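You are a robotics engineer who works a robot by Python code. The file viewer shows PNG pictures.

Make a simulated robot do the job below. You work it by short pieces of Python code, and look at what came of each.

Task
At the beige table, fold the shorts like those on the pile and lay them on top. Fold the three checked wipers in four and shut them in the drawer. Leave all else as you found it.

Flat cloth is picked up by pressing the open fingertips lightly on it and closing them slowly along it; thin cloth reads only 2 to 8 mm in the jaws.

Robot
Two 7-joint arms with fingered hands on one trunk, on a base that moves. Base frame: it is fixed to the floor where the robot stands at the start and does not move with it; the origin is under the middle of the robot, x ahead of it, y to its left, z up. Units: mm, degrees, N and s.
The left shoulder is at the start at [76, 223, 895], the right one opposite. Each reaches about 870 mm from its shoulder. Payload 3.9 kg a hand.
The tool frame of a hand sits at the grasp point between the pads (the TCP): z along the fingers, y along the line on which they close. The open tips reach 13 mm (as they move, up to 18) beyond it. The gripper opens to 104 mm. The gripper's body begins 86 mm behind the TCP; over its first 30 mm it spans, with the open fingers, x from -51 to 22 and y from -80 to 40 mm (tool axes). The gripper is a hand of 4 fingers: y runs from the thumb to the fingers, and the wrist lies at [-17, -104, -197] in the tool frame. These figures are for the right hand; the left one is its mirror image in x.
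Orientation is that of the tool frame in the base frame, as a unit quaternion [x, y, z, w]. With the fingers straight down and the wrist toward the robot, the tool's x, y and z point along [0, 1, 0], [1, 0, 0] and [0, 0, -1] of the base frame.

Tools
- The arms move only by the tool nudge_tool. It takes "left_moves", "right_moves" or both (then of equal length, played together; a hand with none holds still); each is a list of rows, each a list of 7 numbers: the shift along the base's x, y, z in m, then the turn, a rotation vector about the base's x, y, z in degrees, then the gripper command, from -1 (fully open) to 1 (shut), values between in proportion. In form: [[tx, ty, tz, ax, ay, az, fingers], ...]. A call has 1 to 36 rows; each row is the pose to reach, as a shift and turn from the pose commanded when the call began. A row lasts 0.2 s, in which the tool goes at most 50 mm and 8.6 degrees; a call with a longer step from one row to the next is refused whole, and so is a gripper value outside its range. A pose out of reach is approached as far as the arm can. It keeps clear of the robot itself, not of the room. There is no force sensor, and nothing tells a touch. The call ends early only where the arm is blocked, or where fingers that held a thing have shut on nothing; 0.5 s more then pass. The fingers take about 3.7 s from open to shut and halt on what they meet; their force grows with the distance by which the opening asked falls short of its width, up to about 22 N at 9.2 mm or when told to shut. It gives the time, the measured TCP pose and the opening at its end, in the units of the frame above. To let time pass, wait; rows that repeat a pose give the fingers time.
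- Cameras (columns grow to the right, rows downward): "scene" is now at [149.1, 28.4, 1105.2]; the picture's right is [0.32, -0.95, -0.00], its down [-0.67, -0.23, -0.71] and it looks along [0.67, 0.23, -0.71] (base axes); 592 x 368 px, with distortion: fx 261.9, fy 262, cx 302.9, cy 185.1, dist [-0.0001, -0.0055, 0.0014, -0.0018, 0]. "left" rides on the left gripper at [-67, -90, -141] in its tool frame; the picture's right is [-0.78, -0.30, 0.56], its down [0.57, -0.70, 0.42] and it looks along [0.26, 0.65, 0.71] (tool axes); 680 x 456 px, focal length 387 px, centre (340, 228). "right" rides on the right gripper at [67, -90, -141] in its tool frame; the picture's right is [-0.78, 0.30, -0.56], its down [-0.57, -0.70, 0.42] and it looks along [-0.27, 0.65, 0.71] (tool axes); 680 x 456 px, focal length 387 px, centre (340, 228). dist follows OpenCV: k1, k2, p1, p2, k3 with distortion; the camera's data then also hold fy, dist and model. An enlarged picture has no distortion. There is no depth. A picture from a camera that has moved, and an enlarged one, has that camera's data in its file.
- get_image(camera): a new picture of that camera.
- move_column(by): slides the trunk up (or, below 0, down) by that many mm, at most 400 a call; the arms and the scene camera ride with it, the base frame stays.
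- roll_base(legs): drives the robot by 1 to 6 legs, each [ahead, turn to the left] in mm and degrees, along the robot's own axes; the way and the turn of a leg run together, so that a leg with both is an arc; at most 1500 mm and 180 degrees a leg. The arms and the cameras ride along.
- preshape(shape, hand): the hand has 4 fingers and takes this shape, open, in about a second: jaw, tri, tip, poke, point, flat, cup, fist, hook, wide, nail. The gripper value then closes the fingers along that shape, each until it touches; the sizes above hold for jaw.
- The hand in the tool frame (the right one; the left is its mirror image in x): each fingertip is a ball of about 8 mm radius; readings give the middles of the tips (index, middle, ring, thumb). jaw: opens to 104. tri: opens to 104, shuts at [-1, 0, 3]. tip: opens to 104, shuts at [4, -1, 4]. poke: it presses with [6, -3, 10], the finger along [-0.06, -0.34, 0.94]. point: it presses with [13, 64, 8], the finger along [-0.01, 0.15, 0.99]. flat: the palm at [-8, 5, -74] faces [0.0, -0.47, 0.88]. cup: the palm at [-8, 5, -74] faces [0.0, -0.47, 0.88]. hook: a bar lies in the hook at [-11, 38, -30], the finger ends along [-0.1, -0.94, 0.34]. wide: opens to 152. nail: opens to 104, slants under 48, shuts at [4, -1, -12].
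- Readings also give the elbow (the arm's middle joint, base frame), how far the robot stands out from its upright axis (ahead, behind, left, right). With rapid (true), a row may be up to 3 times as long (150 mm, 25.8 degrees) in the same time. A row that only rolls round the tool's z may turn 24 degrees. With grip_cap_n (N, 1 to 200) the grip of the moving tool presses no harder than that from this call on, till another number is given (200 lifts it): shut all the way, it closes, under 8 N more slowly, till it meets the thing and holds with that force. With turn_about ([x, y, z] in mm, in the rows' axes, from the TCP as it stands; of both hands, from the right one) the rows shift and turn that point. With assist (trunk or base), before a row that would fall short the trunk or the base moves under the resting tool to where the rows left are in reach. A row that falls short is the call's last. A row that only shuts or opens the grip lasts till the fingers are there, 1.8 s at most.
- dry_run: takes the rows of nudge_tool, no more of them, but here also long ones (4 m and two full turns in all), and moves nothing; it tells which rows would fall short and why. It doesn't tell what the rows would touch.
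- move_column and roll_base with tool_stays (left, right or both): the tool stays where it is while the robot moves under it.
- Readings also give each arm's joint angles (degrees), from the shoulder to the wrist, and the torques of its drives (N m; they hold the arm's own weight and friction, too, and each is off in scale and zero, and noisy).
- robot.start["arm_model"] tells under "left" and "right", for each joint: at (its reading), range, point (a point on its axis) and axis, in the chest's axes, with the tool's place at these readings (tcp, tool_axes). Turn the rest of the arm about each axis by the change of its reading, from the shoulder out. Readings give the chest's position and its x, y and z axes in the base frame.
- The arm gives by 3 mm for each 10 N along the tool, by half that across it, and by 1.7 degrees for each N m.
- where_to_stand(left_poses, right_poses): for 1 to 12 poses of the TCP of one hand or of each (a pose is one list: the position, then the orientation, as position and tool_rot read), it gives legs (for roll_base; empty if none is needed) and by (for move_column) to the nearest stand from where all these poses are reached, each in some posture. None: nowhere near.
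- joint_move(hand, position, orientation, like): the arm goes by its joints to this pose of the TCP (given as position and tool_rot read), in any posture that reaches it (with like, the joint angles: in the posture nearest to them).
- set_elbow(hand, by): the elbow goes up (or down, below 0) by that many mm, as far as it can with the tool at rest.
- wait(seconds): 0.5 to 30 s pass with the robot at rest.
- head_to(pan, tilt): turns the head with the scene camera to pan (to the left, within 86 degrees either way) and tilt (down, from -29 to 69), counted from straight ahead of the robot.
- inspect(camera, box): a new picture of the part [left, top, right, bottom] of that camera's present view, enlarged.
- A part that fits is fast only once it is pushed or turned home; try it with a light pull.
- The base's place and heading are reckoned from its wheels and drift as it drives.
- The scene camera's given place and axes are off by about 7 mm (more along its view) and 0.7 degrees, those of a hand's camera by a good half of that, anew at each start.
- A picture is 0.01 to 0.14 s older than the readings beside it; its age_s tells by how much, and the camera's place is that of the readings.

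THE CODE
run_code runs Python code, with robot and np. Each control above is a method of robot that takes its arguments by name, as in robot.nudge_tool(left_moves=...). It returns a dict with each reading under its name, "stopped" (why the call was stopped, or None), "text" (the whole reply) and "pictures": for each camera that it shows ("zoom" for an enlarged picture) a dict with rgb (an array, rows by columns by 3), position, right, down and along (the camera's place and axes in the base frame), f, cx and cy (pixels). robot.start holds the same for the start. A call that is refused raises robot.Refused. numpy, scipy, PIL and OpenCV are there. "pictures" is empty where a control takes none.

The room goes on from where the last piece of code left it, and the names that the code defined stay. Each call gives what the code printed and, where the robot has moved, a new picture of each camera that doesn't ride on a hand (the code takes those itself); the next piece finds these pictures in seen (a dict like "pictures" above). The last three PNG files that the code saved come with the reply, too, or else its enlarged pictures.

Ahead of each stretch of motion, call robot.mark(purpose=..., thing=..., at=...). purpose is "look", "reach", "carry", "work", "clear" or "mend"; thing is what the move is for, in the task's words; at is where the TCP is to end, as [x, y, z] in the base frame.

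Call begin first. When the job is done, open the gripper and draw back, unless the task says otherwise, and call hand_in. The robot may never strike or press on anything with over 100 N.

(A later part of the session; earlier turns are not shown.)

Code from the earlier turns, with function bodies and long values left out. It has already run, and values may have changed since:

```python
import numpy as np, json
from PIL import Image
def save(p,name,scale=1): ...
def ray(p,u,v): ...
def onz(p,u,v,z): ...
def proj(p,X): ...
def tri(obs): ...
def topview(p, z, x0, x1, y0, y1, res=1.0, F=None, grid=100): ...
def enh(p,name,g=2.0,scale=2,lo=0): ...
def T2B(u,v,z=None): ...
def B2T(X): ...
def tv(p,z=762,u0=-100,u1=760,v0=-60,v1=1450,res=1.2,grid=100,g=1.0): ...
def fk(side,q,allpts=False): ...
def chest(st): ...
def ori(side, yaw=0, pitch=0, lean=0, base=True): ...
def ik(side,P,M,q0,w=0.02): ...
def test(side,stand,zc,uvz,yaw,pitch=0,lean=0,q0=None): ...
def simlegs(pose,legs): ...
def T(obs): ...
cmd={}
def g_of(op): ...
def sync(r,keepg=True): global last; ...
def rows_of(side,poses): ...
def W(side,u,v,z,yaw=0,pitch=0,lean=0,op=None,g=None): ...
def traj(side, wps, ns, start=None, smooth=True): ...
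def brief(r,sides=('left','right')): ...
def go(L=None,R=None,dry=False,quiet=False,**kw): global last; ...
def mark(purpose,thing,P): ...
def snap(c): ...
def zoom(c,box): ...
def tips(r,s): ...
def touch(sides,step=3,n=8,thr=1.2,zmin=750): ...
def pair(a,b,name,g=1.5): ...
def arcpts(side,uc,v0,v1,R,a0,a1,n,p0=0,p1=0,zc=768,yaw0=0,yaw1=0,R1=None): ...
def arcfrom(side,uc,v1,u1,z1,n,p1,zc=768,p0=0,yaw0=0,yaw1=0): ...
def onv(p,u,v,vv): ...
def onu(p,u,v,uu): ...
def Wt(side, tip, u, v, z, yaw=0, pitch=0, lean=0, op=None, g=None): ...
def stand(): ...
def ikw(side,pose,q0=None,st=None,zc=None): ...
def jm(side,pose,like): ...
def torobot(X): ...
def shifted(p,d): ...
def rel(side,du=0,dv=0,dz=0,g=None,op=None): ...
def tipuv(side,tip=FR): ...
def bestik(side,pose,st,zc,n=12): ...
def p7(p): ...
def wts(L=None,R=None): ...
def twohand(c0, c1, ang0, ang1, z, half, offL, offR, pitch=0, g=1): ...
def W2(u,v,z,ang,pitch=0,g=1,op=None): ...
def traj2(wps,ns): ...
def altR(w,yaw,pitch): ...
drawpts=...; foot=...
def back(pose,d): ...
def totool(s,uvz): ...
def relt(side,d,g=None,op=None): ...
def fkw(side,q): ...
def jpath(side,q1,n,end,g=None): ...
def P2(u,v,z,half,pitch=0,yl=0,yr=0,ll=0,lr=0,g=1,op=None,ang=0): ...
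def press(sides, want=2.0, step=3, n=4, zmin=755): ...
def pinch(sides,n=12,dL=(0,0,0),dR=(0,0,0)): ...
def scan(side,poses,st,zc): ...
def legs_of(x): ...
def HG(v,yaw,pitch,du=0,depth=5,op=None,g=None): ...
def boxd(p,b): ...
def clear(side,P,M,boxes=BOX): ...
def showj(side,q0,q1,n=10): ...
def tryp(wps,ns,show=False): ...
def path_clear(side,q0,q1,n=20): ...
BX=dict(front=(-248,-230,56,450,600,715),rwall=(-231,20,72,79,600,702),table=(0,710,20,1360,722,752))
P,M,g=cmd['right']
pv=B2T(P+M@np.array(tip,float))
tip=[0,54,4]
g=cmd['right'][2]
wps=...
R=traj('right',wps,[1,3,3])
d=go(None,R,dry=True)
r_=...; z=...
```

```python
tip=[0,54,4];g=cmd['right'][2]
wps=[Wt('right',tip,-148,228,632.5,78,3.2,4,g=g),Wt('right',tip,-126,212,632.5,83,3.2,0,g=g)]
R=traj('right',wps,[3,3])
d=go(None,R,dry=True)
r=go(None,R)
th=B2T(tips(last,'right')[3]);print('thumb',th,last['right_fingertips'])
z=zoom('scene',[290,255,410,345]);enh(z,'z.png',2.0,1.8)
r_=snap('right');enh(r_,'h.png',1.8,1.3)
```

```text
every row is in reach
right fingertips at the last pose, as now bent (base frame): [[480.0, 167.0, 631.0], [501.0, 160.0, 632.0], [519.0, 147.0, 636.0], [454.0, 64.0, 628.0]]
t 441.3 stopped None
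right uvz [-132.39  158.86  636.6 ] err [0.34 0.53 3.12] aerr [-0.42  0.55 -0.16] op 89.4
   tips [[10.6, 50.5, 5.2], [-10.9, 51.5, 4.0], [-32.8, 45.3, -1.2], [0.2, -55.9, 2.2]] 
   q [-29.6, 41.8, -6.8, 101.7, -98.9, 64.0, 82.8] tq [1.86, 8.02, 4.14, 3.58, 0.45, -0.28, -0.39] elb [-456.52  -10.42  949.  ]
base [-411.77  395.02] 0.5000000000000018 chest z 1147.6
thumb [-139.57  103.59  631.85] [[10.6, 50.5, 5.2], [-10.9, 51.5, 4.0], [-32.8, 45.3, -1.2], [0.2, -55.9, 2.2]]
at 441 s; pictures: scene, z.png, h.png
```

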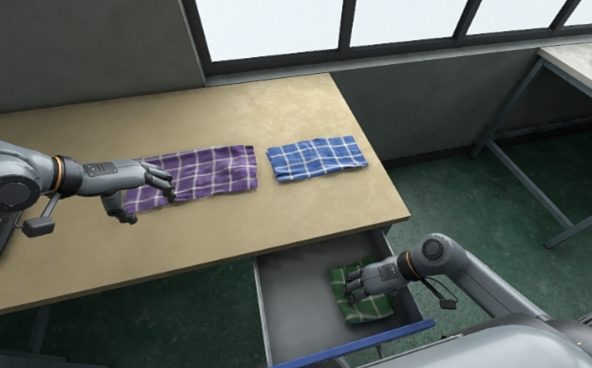

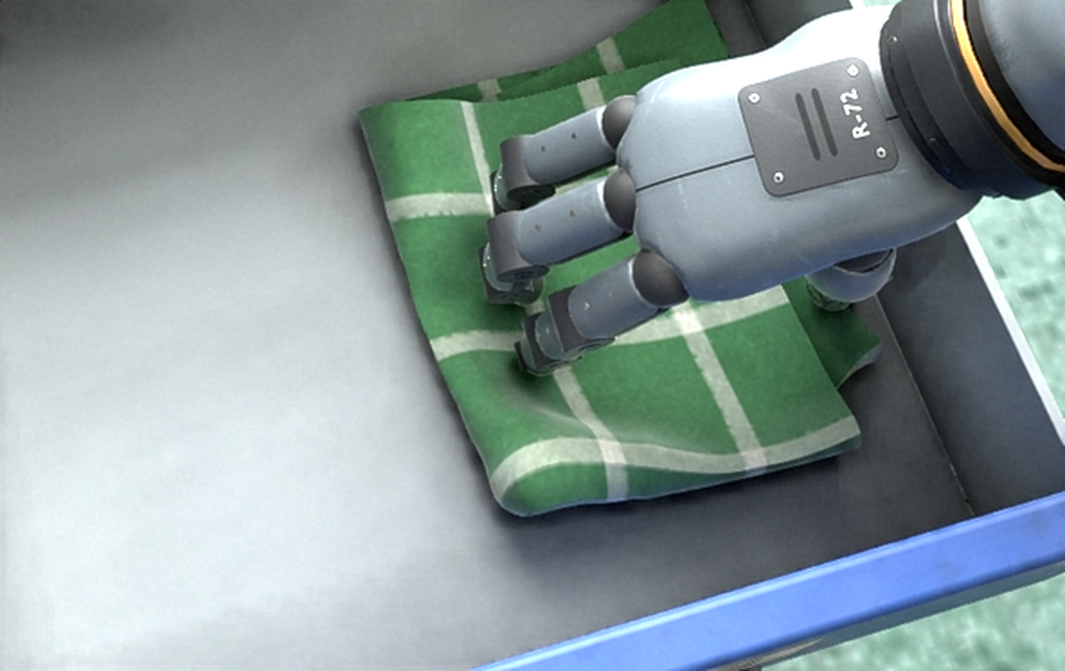

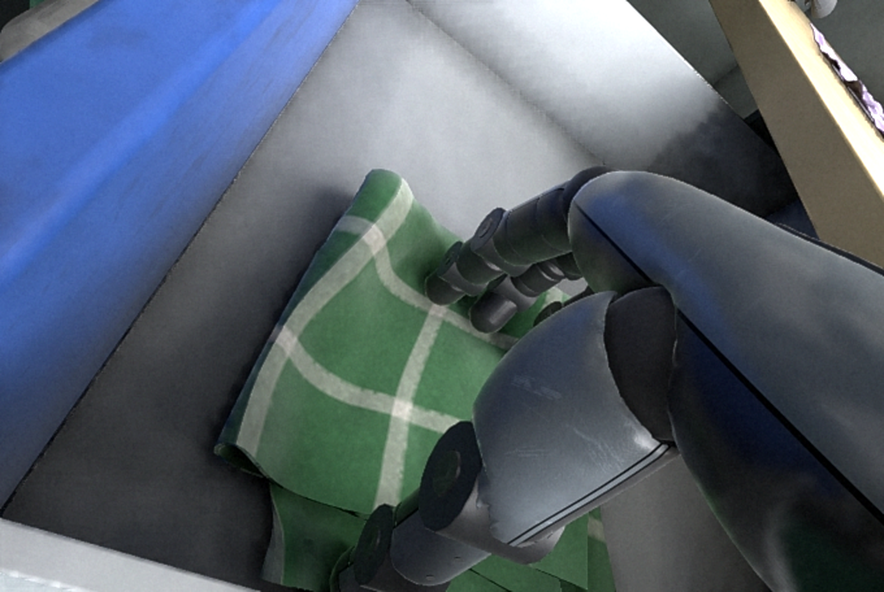

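```python
def TH(u,v,yaw,op,zf,zt=630.0):
    span=op+16;pitch=np.degrees(np.arcsin((zf-632+1.8)/span))
    return Wt('right',[0,-(op+17)/2,2.0],u,v,zt,yaw,pitch,0,op=op)
w0=rel('right',0,16,0)
wps=[w0,TH(-140,119,86,97,652),TH(-140,119,93,104,654),TH(-140,119,93,104,640)]
R=traj('right',wps,[2,2,3,2],smooth=False)
d=go(None,R,dry=True)
BX['rwall']=(-231,20,72,79,600,704)
print([min(clear('right',p[0],p[1],BX).values()) for p in R])
r=go(None,R)
print(np.round([B2T(x) for x in tips(last,'right')]))
z=zoom('scene',[290,255,410,345]);enh(z,'z.png',2.0,1.8)
r_=snap('right');enh(r_,'h.png',1.8,1.3)
```

```text
every row is in reach
right fingertips at the last pose, as now bent (base frame): [[466.0, 190.0, 636.0], [488.0, 187.0, 637.0], [508.0, 177.0, 641.0], [456.0, 84.0, 630.0]]
[19, 25, 23, 21, 21, 21, 22, 24, 28]
t 443.6 stopped None
right uvz [-142.41  178.86  637.9 ] err [ 0.67 -0.36  0.97] aerr [-0.1  -0.25  0.12] op 98.9
   tips [[11.9, 56.9, 3.4], [-10.5, 59.7, 4.3], [-35.6, 60.8, 0.0], [0.3, -61.8, -0.3]] 
   q [-26.9, 43.2, -10.8, 101.6, -97.9, 67.6, 76.9] tq [1.56, 7.89, 4.67, 4.99, 1.11, 0.13, -0.32] elb [-443.92  -15.68  947.1 ]
base [-411.77  395.02] 0.5000000000000018 chest z 1147.5
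[[-157.  235.  639.]
 [-135.  239.  638.]
 [-110.  241.  643.]
 [-139.  117.  633.]]
at 444 s; pictures: scene, z.png, h.png
```

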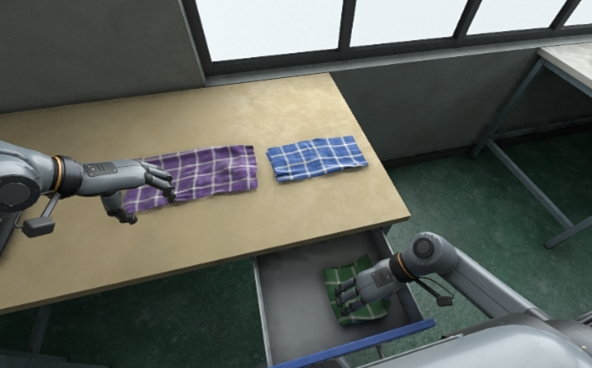

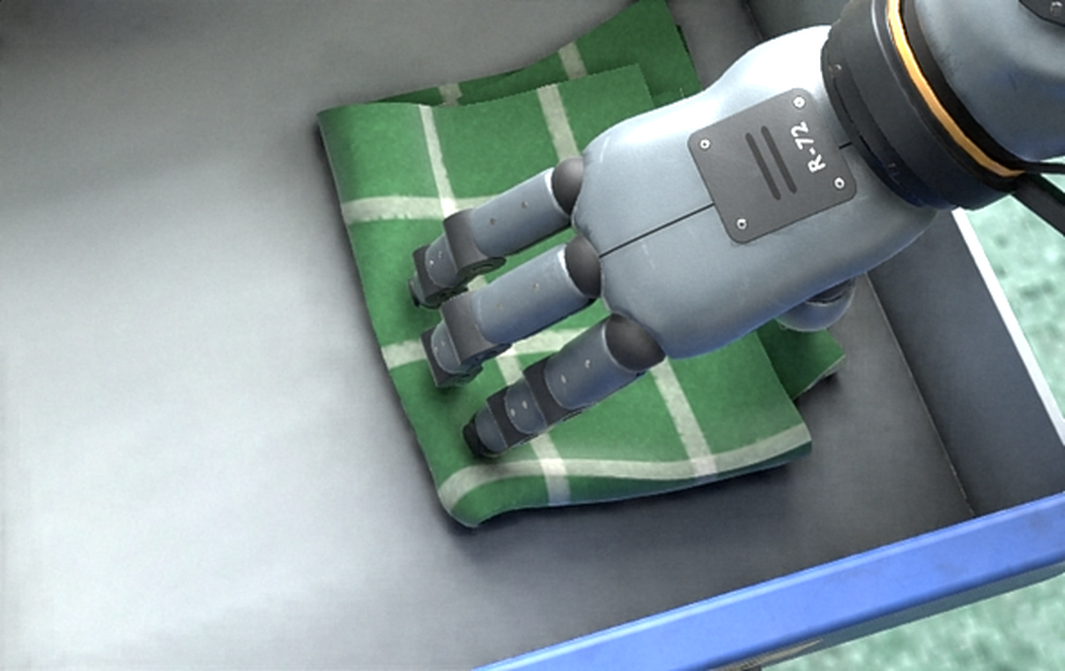

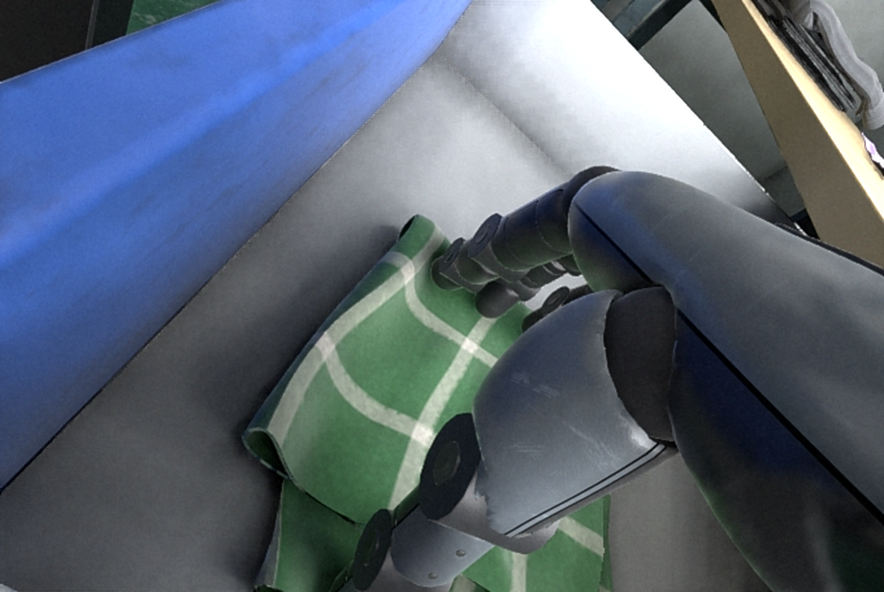

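```python
wps=[TH(-140,118,93-k*0.8,100-k*5.2,640.5,629.3) for k in range(0,6)]
r=go(None,wps)
print(np.round([B2T(x) for x in tips(last,'right')]))
z=zoom('scene',[290,255,410,345]);enh(z,'z.png',2.0,1.8)
r_=snap('right');enh(r_,'h.png',1.8,1.3)
```

```text
t 445.3 stopped None
right uvz [-138.64  164.24  639.2 ] err [0.86 1.1  2.71] aerr [-0.32  0.08 -0.03] op 59.3
   tips [[10.0, 36.7, 5.3], [-10.4, 38.9, 4.0], [-32.9, 38.3, 1.3], [1.2, -34.3, 3.4]] 
   q [-28.3, 42.9, -8.3, 99.8, -94.4, 67.3, 75.8] tq [0.93, 8.28, 4.79, 3.36, 0.19, -0.02, -0.31] elb [-449.27  -14.83  949.  ]
base [-411.77  395.02] 0.5000000000000018 chest z 1147.5
[[-148.  201.  638.]
 [-128.  203.  639.]
 [-105.  202.  642.]
 [-140.  131.  632.]]
at 445 s; pictures: scene, z.png, h.png
```

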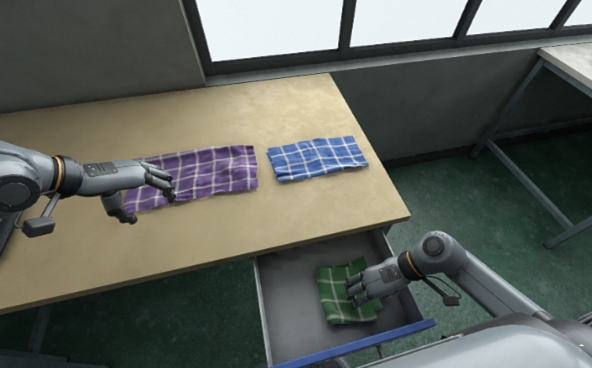

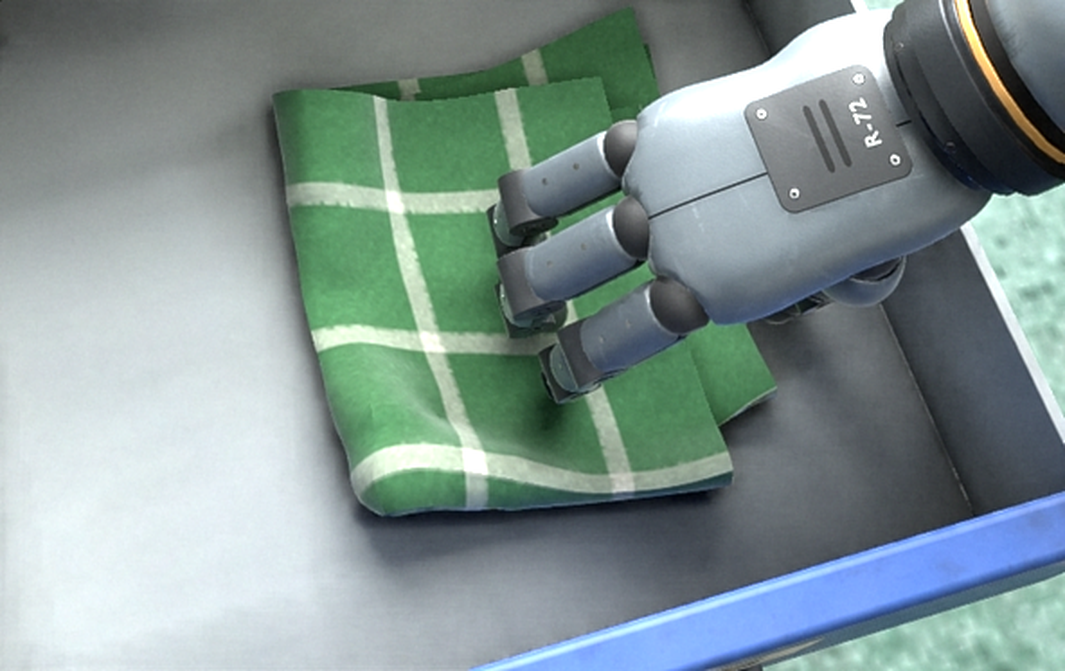

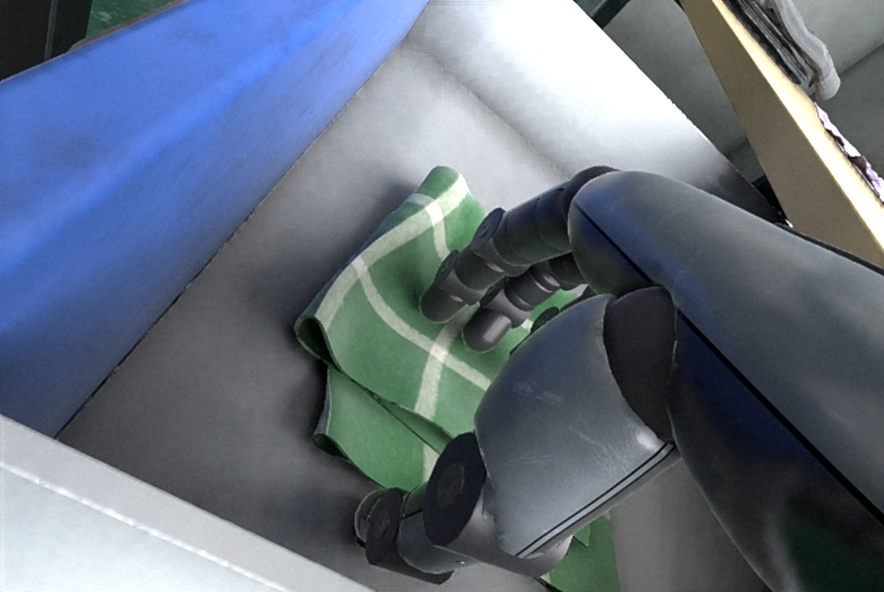

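```python
tip=[0,28,4]
def FT(u,v,z,yaw=92,pitch=-12,op=42): return Wt('right',tip,u,v,z,yaw,pitch,0,op=op)
wps=[rel('right',0,4,14),FT(-135,232,648),FT(-135,232,631.5),FT(-131,192,631.5,93),FT(-131,192,660,93,-10,44),W('right',-118,180,770,90,0,0,op=54),W('right',-40,170,850,90,0,0,op=58)]
R=traj('right',wps,[1,3,2,4,2,3,3],smooth=False)
d=go(None,R,dry=True)
print([min(clear('right',p[0],p[1],BX).values()) for p in R])
if d['text'].startswith('every'):
    mark('carry','green wiper',R[9][0]);r=go(None,R[:10],quiet=True);print(B2T(r['right_position']))
    mark('clear','green wiper',R[-1][0]);r=go(None,R[10:])
    zg=zoom('scene',[290,240,420,345])
    Image.fromarray(tv(zg,625,-230,20,70,320,0.3,25,1.8)).save('tv.png')
    zp=zoom('scene',[110,130,280,230]);enh(zp,'z.png',1.3,1.6)
```

```text
every row is in reach
right fingertips at the last pose, as now bent (base frame): [[565.0, 149.0, 846.0], [586.0, 144.0, 846.0], [608.0, 139.0, 849.0], [554.0, 64.0, 847.0]]
[22, 40, 58, 68, 68, 63, 63, 56, 45, 35, 35, 38, 44, 54, 67, 52, 61, 86]
[-129.6   166.85  643.3 ]
t 450.5 stopped None
right uvz [-39.94 169.77 849.6 ] err [-0.   -0.24 -0.4 ] aerr [-0.09  0.24  0.03] op 57.9
   tips [[10.0, 36.7, 3.9], [-11.3, 36.8, 3.5], [-33.6, 37.0, 0.0], [0.4, -37.8, 3.3]] 
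   q [-8.0, 55.5, 1.6, 116.0, -89.2, 85.3, 109.6] tq [6.98, 9.19, 6.87, 3.82, 1.35, -0.28, -0.26] elb [-346.35  -65.9   981.1 ]
base [-411.77  395.02] 0.5000000000000018 chest z 1148.4
at 451 s; pictures: scene, tv.png, z.png
```

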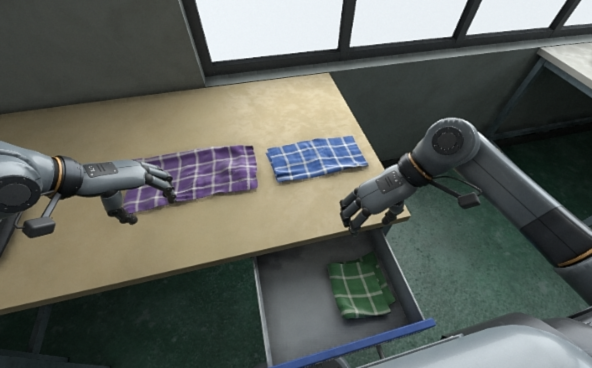

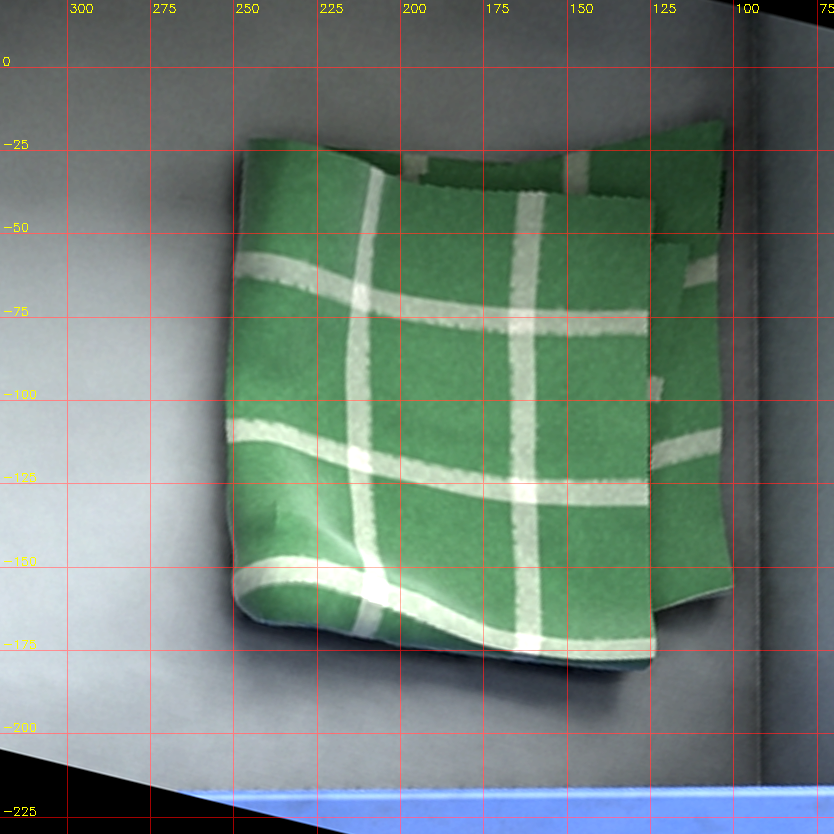

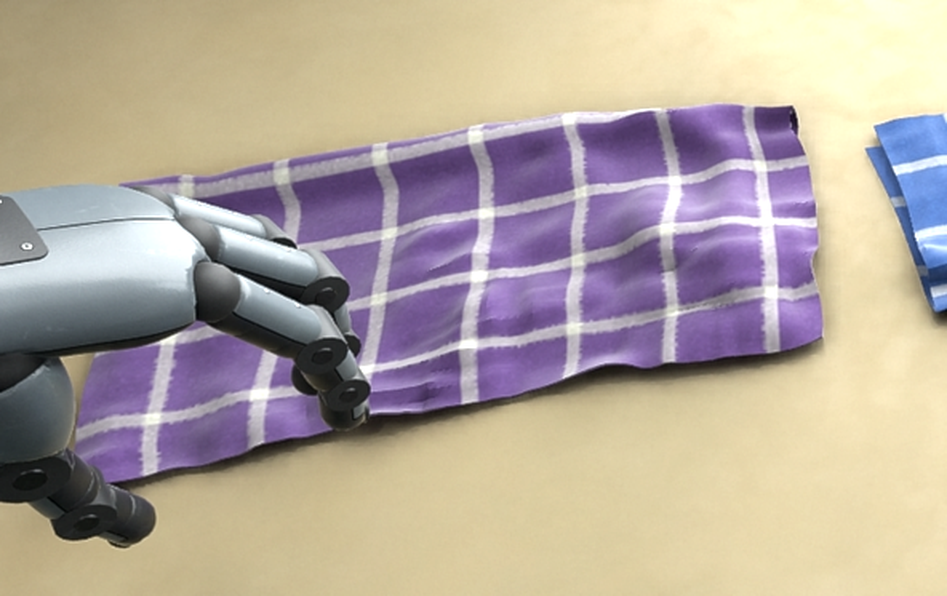

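```python
Image.fromarray(tv(zp,762,150,410,360,780,0.4,25,1.3)).save('tv.png')
print(last['left_joint angles'],B2T(last['left_position']))
seqL=[W('left',275,565,820,-90),W('left',275,565,767,-90),W('left',230,565,945,-90),W('left',0,520,940,-90),W('left',-115,500,840,-90),W('left',-115,420,790,-90,-10),W('left',-115,310,715,-90,-15),W('left',-115,265,645,-90,-15)]
for q0 in ([45,45,-45,70,95,-60,-50],[45,45,-45,50,-85,60,120]):
    q=q0
    for w in seqL:
        o=ikw('left',w,q);q=o[0];print(np.round(B2T(w[0])),o)
d=go(seqL,None,dry=True)
```

```text
[65.8, 96.5, -78.3, 132.0, 101.0, -30.9, -17.9] [ 80.01 598.17 892.6 ]
[275. 565. 820.] (array([ 63.,  33., -45.,  48.,  98., -79., -75.]), 0.0, 0.0, array([ -54.,  707., 1074.]))
[275. 565. 767.] (array([ 64.,  26., -45.,  33.,  97., -76., -84.]), 0.0, 0.0, array([ -46.,  671., 1067.]))
[230. 565. 945.] (array([ 61.,  49., -39.,  78., 102., -84., -56.]), 0.0, 0.0, array([ -83.,  780., 1100.]))
[ -0. 520. 940.] (array([ 32.,  76., -27., 138., 103., -67., -30.]), 0.0, 0.0, array([-217.,  885., 1105.]))
[-115.  500.  840.] (array([  -8.,   14.,  -16.,  141.,   56., -112.,  -45.]), 25.0, 8.0, array([-348.,  682.,  863.]))
[-115.  420.  790.] (array([  -7.,   16.,  -44.,  139.,   25., -101.,  -36.]), 0.0, 0.0, array([-349.,  679.,  863.]))
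[-115.  310.  715.] (array([  0.,   5., -59., 114.,  13., -91., -28.]), 0.0, 0.0, array([-314.,  617.,  857.]))
[-115.  265.  645.] (array([  3.,  -0., -62.,  97.,  12., -78., -28.]), 0.0, 0.0, array([-303.,  592.,  859.]))
[275. 565. 820.] (array([ 65.,  28., -44.,  18., -80.,  81.,  81.]), 0.0, 0.0, array([ -45.,  679., 1076.]))
[275. 565. 767.] (array([  74.,   24., -143.,   14.,   20.,   72.,   67.]), 0.7, 0.3, array([ -43.,  664., 1070.]))
[230. 565. 945.] (array([ 109.,   51., -142.,   67.,    7.,   61.,   74.]), 0.0, 0.0, array([ -74.,  734., 1277.]))
[ -0. 520. 940.] (array([ 125.,   83., -144.,  123.,  -27.,   35.,   96.]), 0.0, 0.0, array([-198.,  839., 1310.]))
[-115.  500.  840.] (array([ 106.,   83., -144.,  137.,  -52.,   13.,  107.]), 0.0, 0.0, array([-183.,  853., 1264.]))
[-115.  420.  790.] (array([ 119.,   36., -144.,  126.,  -55.,   -5.,  147.]), 0.1, 0.1, array([ -62.,  650., 1310.]))
[-115.  310.  715.] (array([ 116.,    4., -138.,  104.,  -39.,   -5.,  155.]), 0.0, 0.0, array([ -59.,  499., 1252.]))
[-115.  265.  645.] (array([ 105.,   -8., -140.,   87.,  -36.,   -3.,  154.]), 0.0, 0.0, array([ -63.,  467., 1177.]))
left hand would fall short: row 2, 5 (row 2: the arm is stretched; short by 17.0 mm and 0.0 degrees; another posture of the arm reaches the last pose; with assist the robot looks for a place from which the rows are in reach)
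left fingertips at the last pose, as now bent (base frame): [[497.0, 184.0, 631.0], [517.0, 180.0, 632.0], [538.0, 172.0, 635.0], [524.0, 252.0, 652.0]]
at 451 s; pictures: scene, tv.png
```

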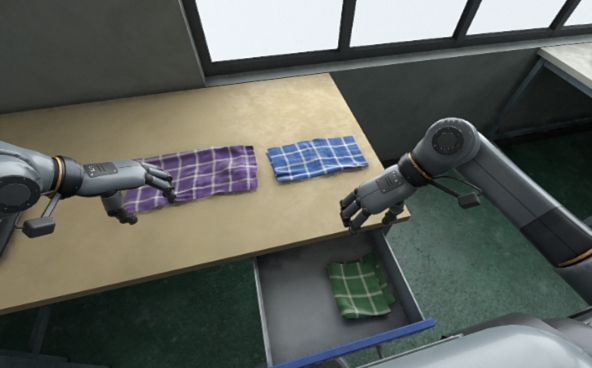

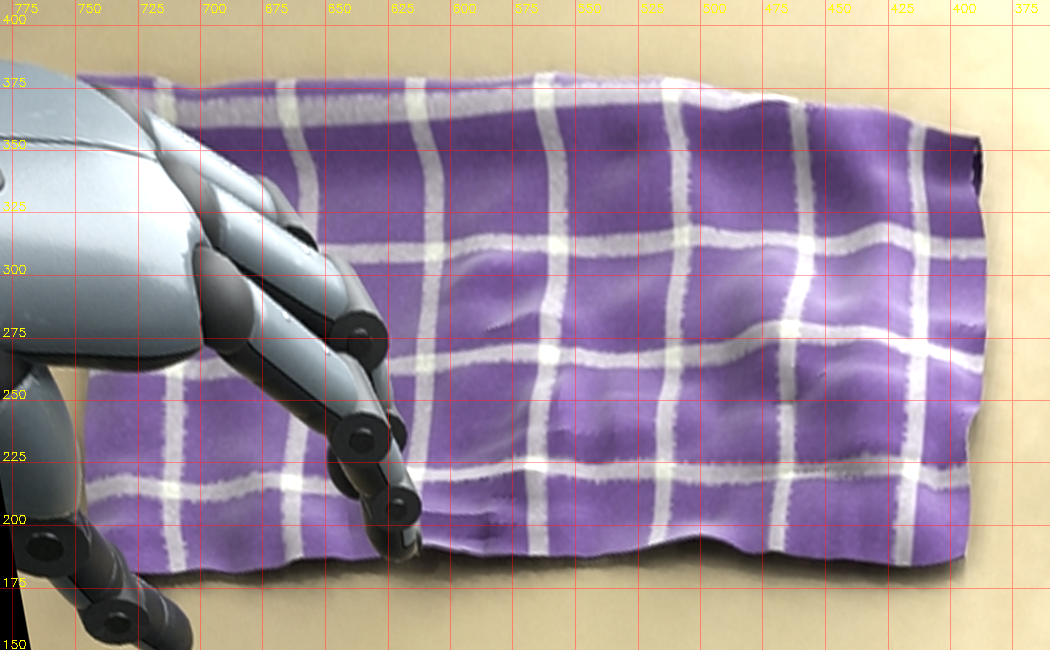

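```python
TL=W('left',268,556,822,-90,0,0)
ql=ikw('left',TL,[63,33,-45,48,98,-79,-75])[0];print(ql)
showj('left',last['left_joint angles'],ql,8)
R=traj('right',[W('right',110,195,860,90,0,0,op=60),W('right',252,200,822,90,0,0,op=60)],[4,4])
d=go(None,R+[W('right',256,200,762,90)],dry=True)
print(ikw('right',W('right',256,200,762,90),last['right_joint angles']))
```

```text
[ 61.  35. -45.  53.  98. -78. -72.]
[ 76. 599. 893.] {'drawer': 197, 'handle': 446, 'table': 103}
[127. 608. 895.] {'drawer': 219, 'handle': 485, 'table': 104}
[174. 612. 898.] {'drawer': 246, 'handle': 521, 'table': 106}
[214. 612. 900.] {'drawer': 270, 'handle': 551, 'table': 106}
[245. 609. 898.] {'drawer': 288, 'handle': 573, 'table': 102}
[267. 603. 889.] {'drawer': 296, 'handle': 583, 'table': 94}
[278. 593. 873.] {'drawer': 292, 'handle': 581, 'table': 79}
[278. 579. 849.] {'drawer': 275, 'handle': 565, 'table': 58}
[266. 558. 820.] {'drawer': 245, 'handle': 535, 'table': 32}
every row is in reach
right fingertips at the last pose, as now bent (base frame): [[859.0, 103.0, 758.0], [880.0, 98.0, 758.0], [901.0, 93.0, 762.0], [851.0, 28.0, 759.0]]
(array([  55.,   26.,  -14.,   21., -108.,   83.,   77.]), 0.1, 0.0, array([ -60.,  102., 1034.]))
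at 451 s; pictures: scene
```

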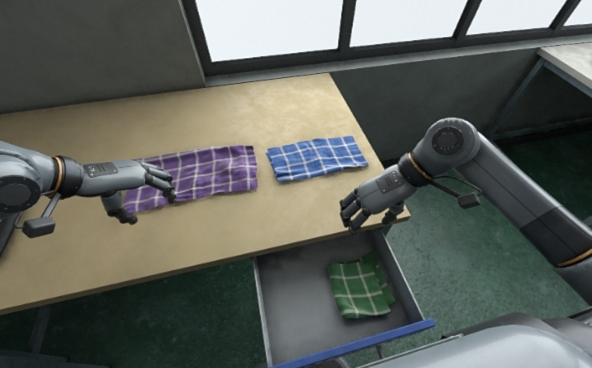

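```python
mark('reach','purple wiper',T2B(268,556,767));r=jm('left',TL,ql)
mark('reach','blue wiper',T2B(256,200,767));r=go(None,R)
r_=snap('right');l=snap('left');pair(drawpts(l,foot('left',758)),drawpts(r_,foot('right',758)),'h.png',1.3)
Image.fromarray(np.hstack([tv(l,759,150,390,440,680,0.4,25,1.3),tv(r_,758,150,390,100,340,0.4,25,1.3)])).save('tv.png')
```

```text
t 453.3 stopped None
left uvz [268.48 556.31 821.7 ] err [ 0.54  0.19 -0.3 ] aerr [-0.19  0.37 -0.31] op 60.0
   tips [[-9.4, 38.5, 4.3], [10.9, 37.2, 4.0], [32.9, 37.7, -0.3], [-0.1, -38.1, 3.1]] 
   q [58.1, 33.0, -37.7, 55.0, 91.0, -81.0, -70.7] tq [18.59, 5.35, 5.48, 4.75, 0.01, 0.11, 0.02] elb [ -75.6   715.45 1048.9 ]
base [-411.77  395.02] 0.5000000000000018 chest z 1147.6
t 456.2 stopped None
right uvz [252.13 199.9  822.2 ] err [ 0.1  -0.13  0.2 ] aerr [0.24 0.09 0.15] op 59.6
   tips [[10.0, 36.7, 3.9], [-11.3, 36.8, 3.5], [-33.6, 37.0, 0.0], [0.4, -37.8, 3.3]] 
   q [52.4, 33.2, -22.9, 37.5, -97.9, 86.9, 87.1] tq [19.74, 9.71, 5.45, 5.42, 1.5, 0.14, -0.2] elb [ -86.22   67.4  1029.9 ]
base [-411.77  395.02] 0.5000000000000018 chest z 1147.9
at 456 s; pictures: scene, h.png, tv.png
```

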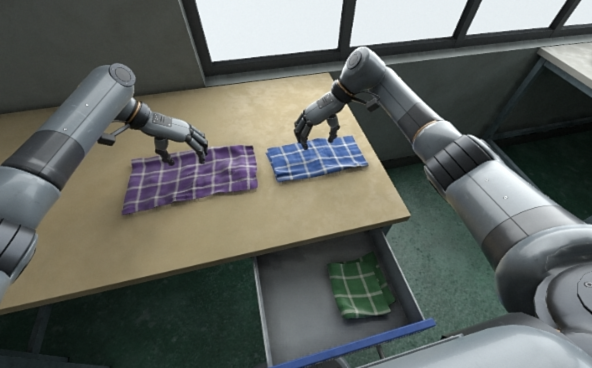

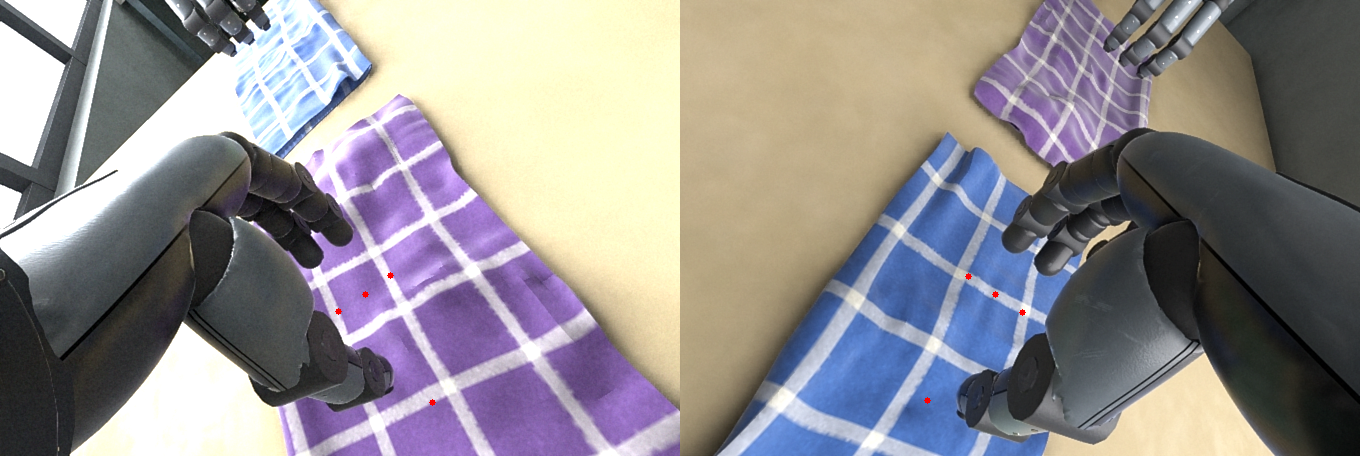

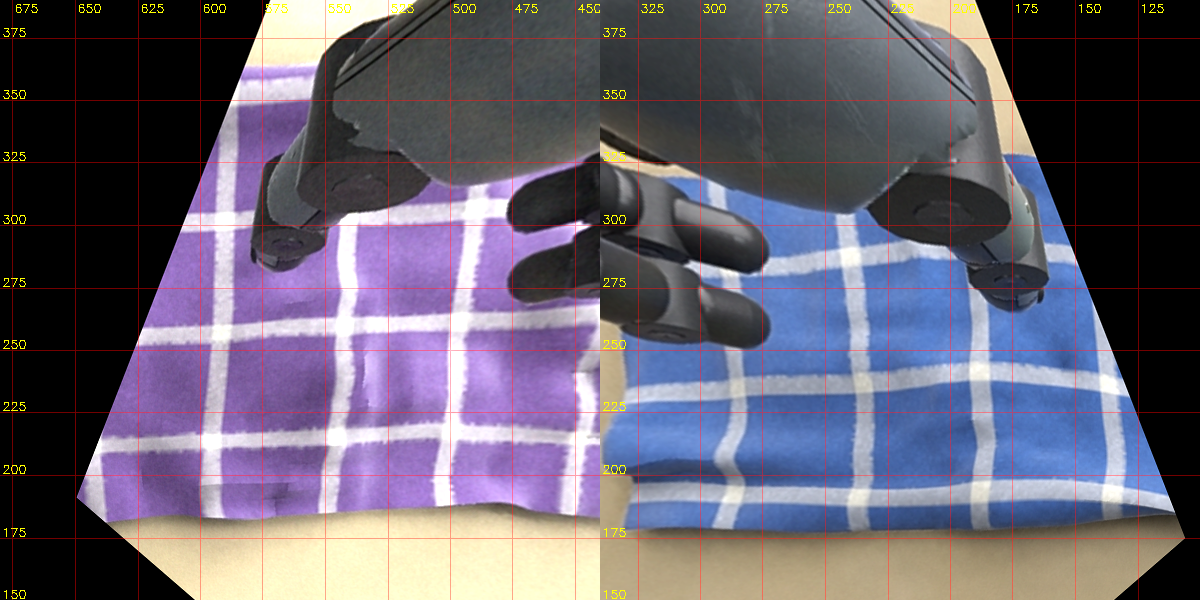

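```python
pL=W('left',270,539,767,-88.5,0,0,op=62);pR=W('right',251,201,767,91,0,0,op=60)
L=traj('left',[W('left',270,540,784,-88.5,0,0,op=62),pL],[3,2]);R=traj('right',[W('right',251,201,784,91,0,0,op=60),pR],[3,2])
d=go(L+[W('left',270,539,760,-88.5)],R+[W('right',251,201,760,91)],dry=True)
if d['text'].startswith('every'):
    mark('reach','purple and blue wipers',pL[0]);r=go(L,R)
    press(['left','right'],want=3.0)
    r_=snap('right');l=snap('left');pair(l,r_,'h.png',1.3)
```

```text
every row is in reach
left fingertips at the last pose, as now bent (base frame): [[936.0, 356.0, 756.0], [957.0, 352.0, 756.0], [978.0, 347.0, 760.0], [962.0, 428.0, 757.0]]
right fingertips at the last pose, as now bent (base frame): [[853.0, 105.0, 757.0], [874.0, 100.0, 757.0], [895.0, 96.0, 761.0], [847.0, 30.0, 758.0]]
t 457.6 stopped None
left uvz [271.1  538.84 768.7 ] err [ 1.03 -0.42  1.7 ] aerr [-0.29  0.49 -0.32] op 62.9
   tips [[-10.2, 38.7, 4.5], [10.6, 39.4, 3.9], [32.9, 37.7, -0.3], [-0.2, -40.5, 2.4]] 
   q [58.3, 26.4, -38.8, 44.8, 89.0, -76.1, -75.4] tq [16.78, 3.63, 4.08, 3.74, -0.17, -0.02, -0.1] elb [ -70.71  683.6  1037.9 ]
right uvz [250.68 200.37 767.5 ] err [-0.46 -0.53  0.5 ] aerr [0.25 0.2  0.3 ] op 59.6
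   tips [[10.0, 36.7, 3.9], [-11.3, 36.8, 3.5], [-33.6, 37.0, 0.0], [0.4, -37.8, 3.3]] 
   q [53.4, 29.0, -24.4, 26.5, -98.0, 82.9, 78.5] tq [19.65, 9.19, 4.35, 5.52, 1.31, 0.12, -0.2] elb [ -80.15   88.54 1026.  ]
base [-411.77  395.02] 0.5000000000000018 chest z 1148.2
left cmd z 765.2 meas 768.5
right cmd z 762.1 meas 765.4
at 459 s; pictures: scene, h.png
```

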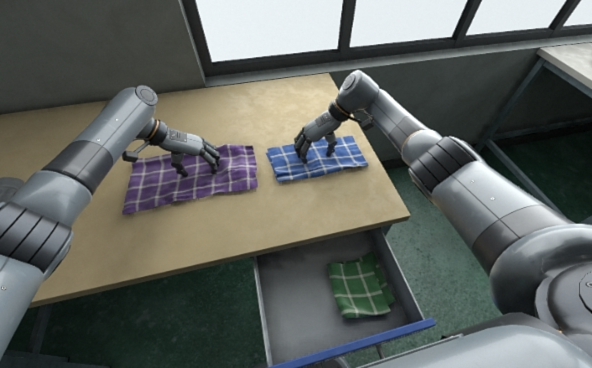

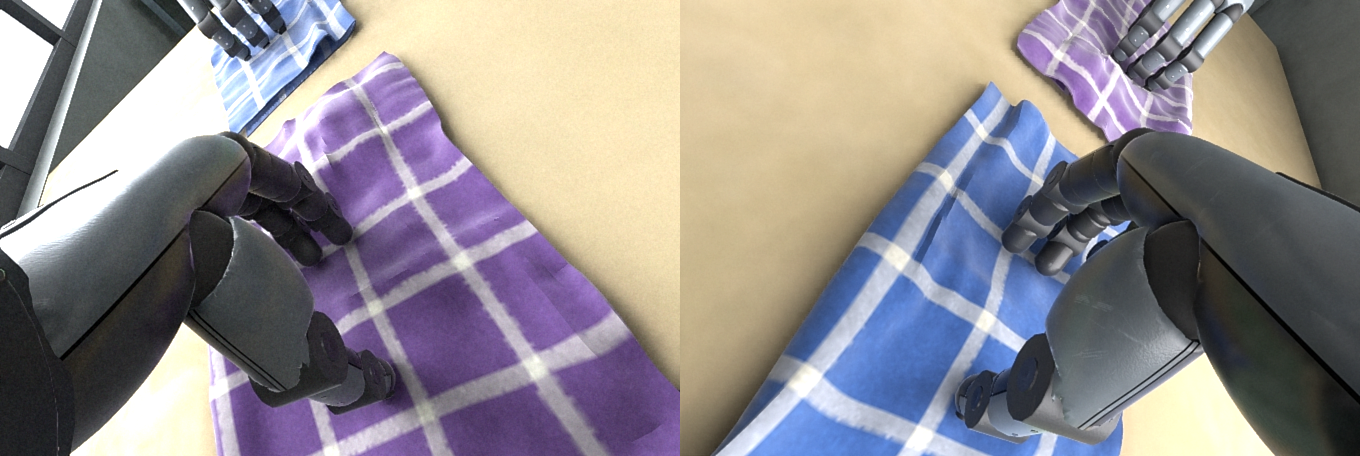

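```python
mark('work','purple and blue wipers',T2B(270,539,940))
r=pinch(['left','right'],13);print(last['left_fingertips'],last['right_fingertips'])
r_=snap('right');l=snap('left');pair(l,r_,'h.png',1.3)
z=zoom('scene',[110,110,390,240]);enh(z,'z.png',1.3,2)
```

```text
{'left': 8.4, 'right': 6.6}
[[-8.3, 12.4, 4.0], [10.9, 11.3, 3.6], [30.0, 7.1, 1.0], [-1.9, -3.7, 0.0]] [[8.5, 9.9, 3.3], [-10.5, 11.3, 3.3], [-30.5, 6.3, -0.1], [1.1, -6.5, 0.8]]
at 464 s; pictures: scene, h.png, z.png
```

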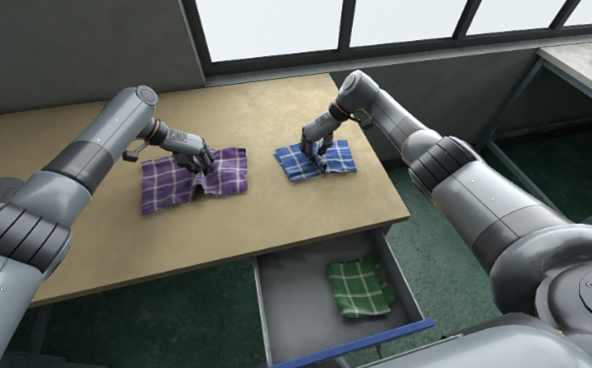

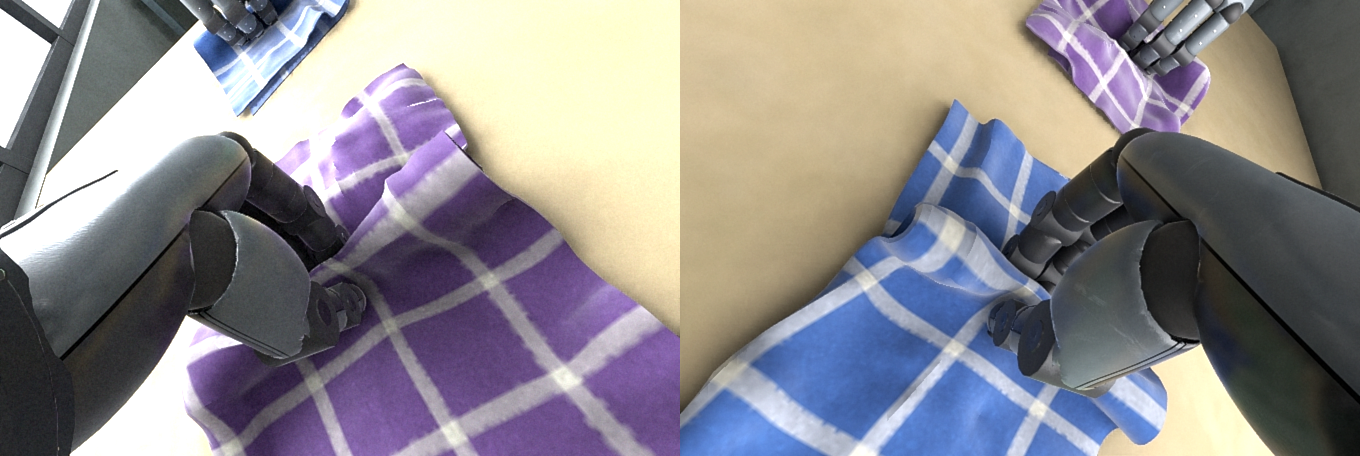

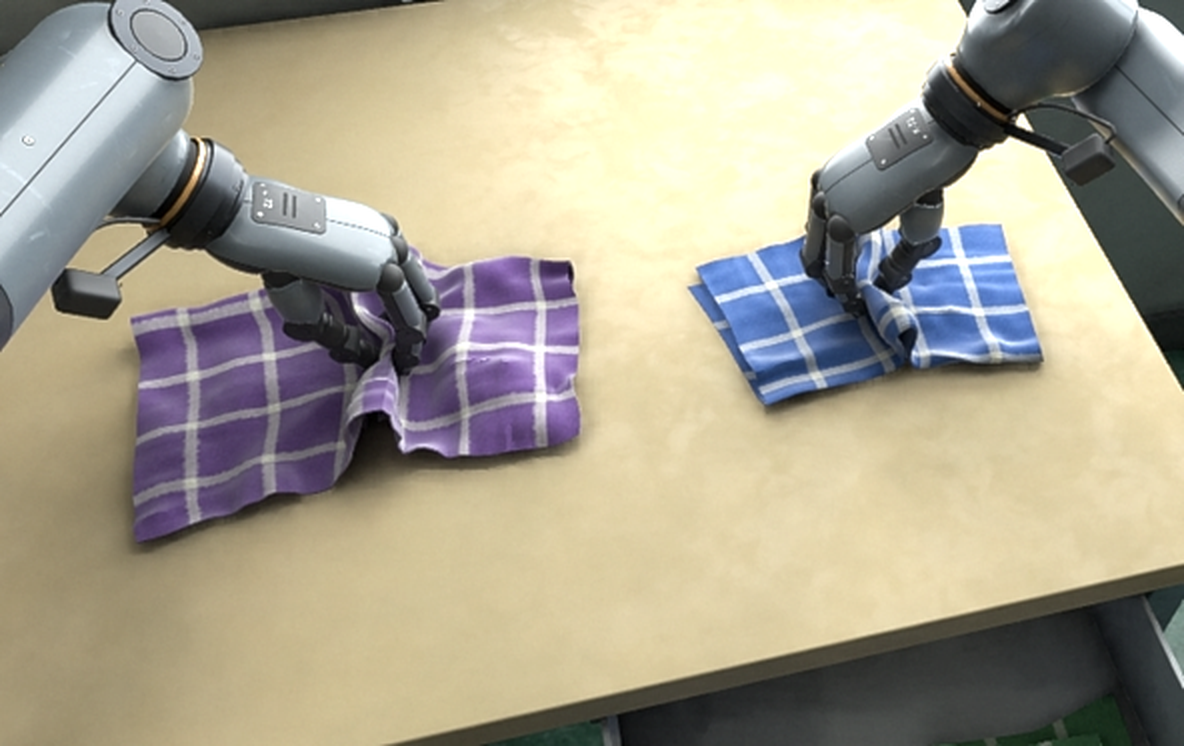

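```python
L=traj('left',[rel('left',-2,0,14),rel('left',-10,0,36)],[2,2]);R=traj('right',[rel('right',-2,0,12),rel('right',-10,0,24)],[2,2])
r=go(L,R,quiet=True);print(r['left_opening'],r['right_opening'])
if not r['stopped'] and min(r['left_opening'],r['right_opening'])>3:
    r=robot.move_column(by=150);sync(r);print(r['text'].split('clock:')[0]);brief(r)
r_=snap('right');l=snap('left');pair(l,r_,'h.png',1.4)
z=zoom('scene',[110,110,390,240]);enh(z,'z.png',1.5,2)
```

```text
5.5 4.7

t 467.5 stopped None
left uvz [261.08 539.38 949.8 ] err [0. 0. 0.] aerr [0. 0. 0.] op 5.3
   tips [[-8.3, 12.4, 4.0], [11.1, 11.1, 4.5], [29.8, 4.7, 0.8], [-2.2, -3.6, 1.7]] 
   q [54.8, 32.5, -38.5, 59.2, 89.3, -77.5, -67.2] tq [17.73, 5.07, 6.25, 4.91, 0.0, -0.04, 0.02] elb [ -84.22  717.47 1182.9 ]
right uvz [241.44 200.69 934.8 ] err [0. 0. 0.] aerr [0. 0. 0.] op 4.7
   tips [[7.9, 9.4, 4.3], [-11.4, 9.0, 2.7], [-30.3, 5.3, 0.8], [1.1, -6.5, 0.8]] 
   q [48.8, 31.8, -22.2, 37.9, -99.2, 85.1, 84.5] tq [20.02, 9.47, 5.21, 5.74, 1.43, 0.22, -0.2] elb [ -96.15   69.3  1163.1 ]
base [-411.77  395.02] 0.5000000000000018 chest z 1297.9
at 468 s; pictures: scene, h.png, z.png
```

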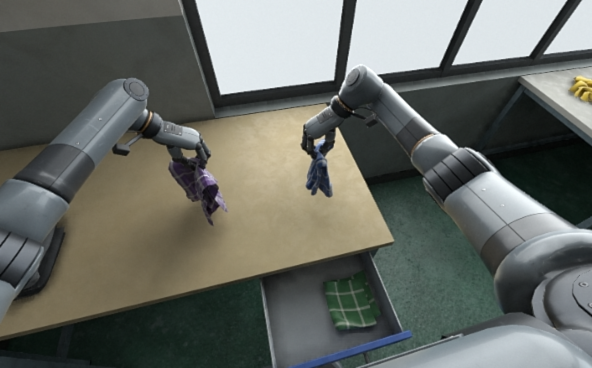

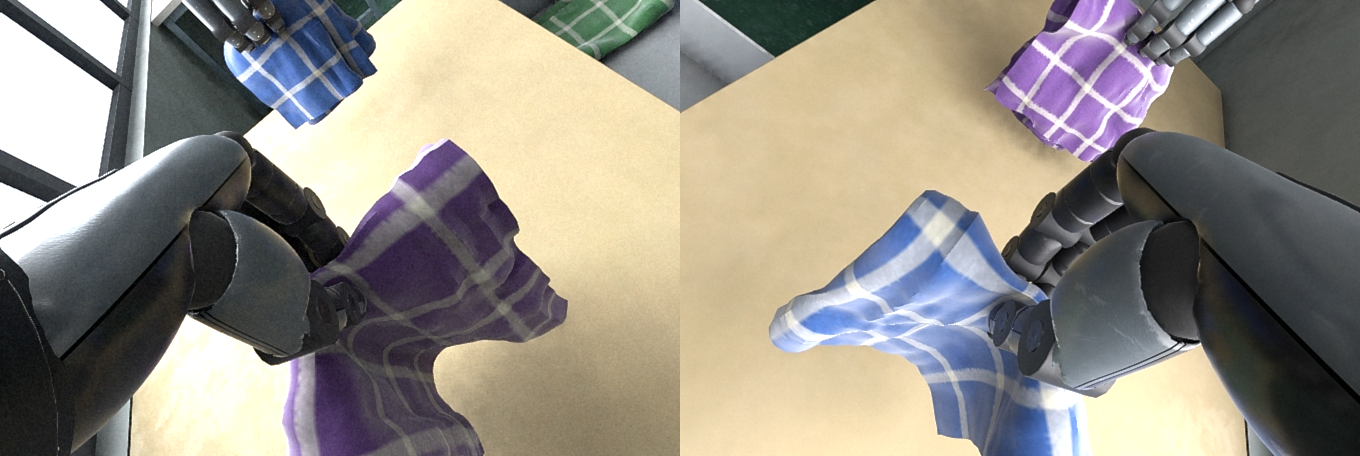

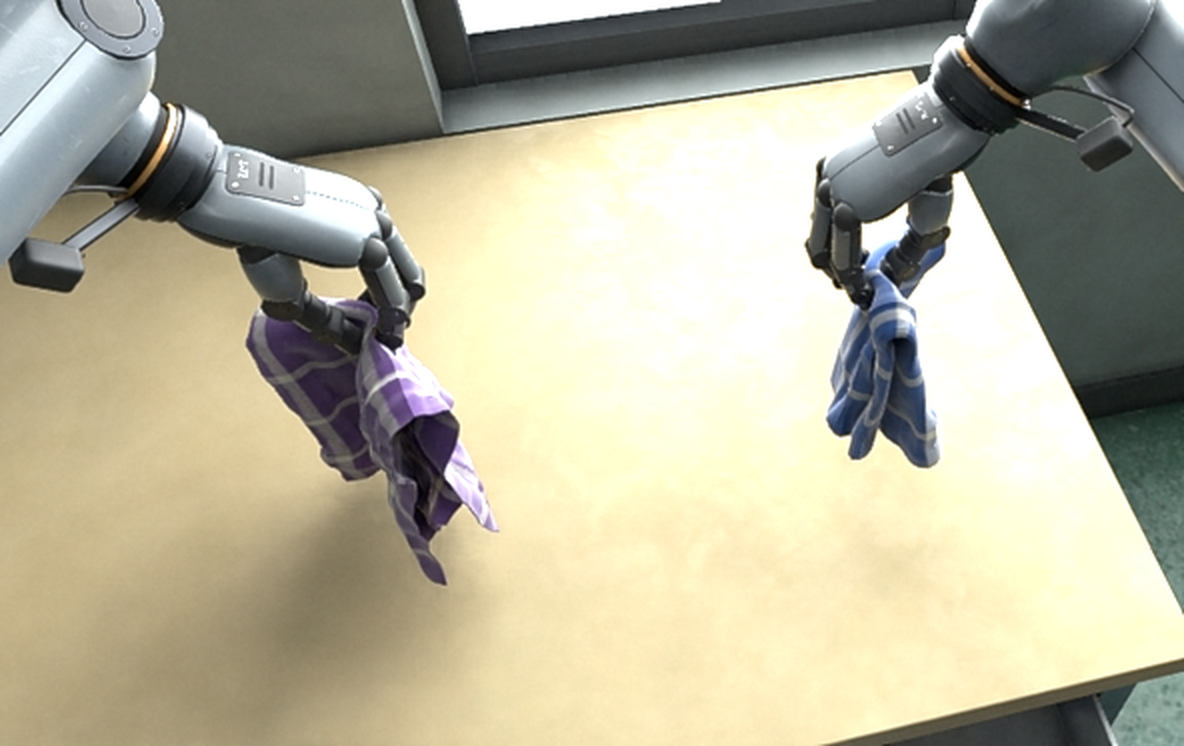

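```python
z1=zoom('right',[280,0,540,175]);enh(z1,'z1.png',1.4,1.5)
z2=zoom('left',[190,0,410,148]);enh(z2,'z2.png',1.3,1.5)
z3=zoom('scene',[155,150,245,235]);enh(z3,'z3.png',1.9,2)
```

```text
at 470 s; pictures: z1.png, z2.png, z3.png
```

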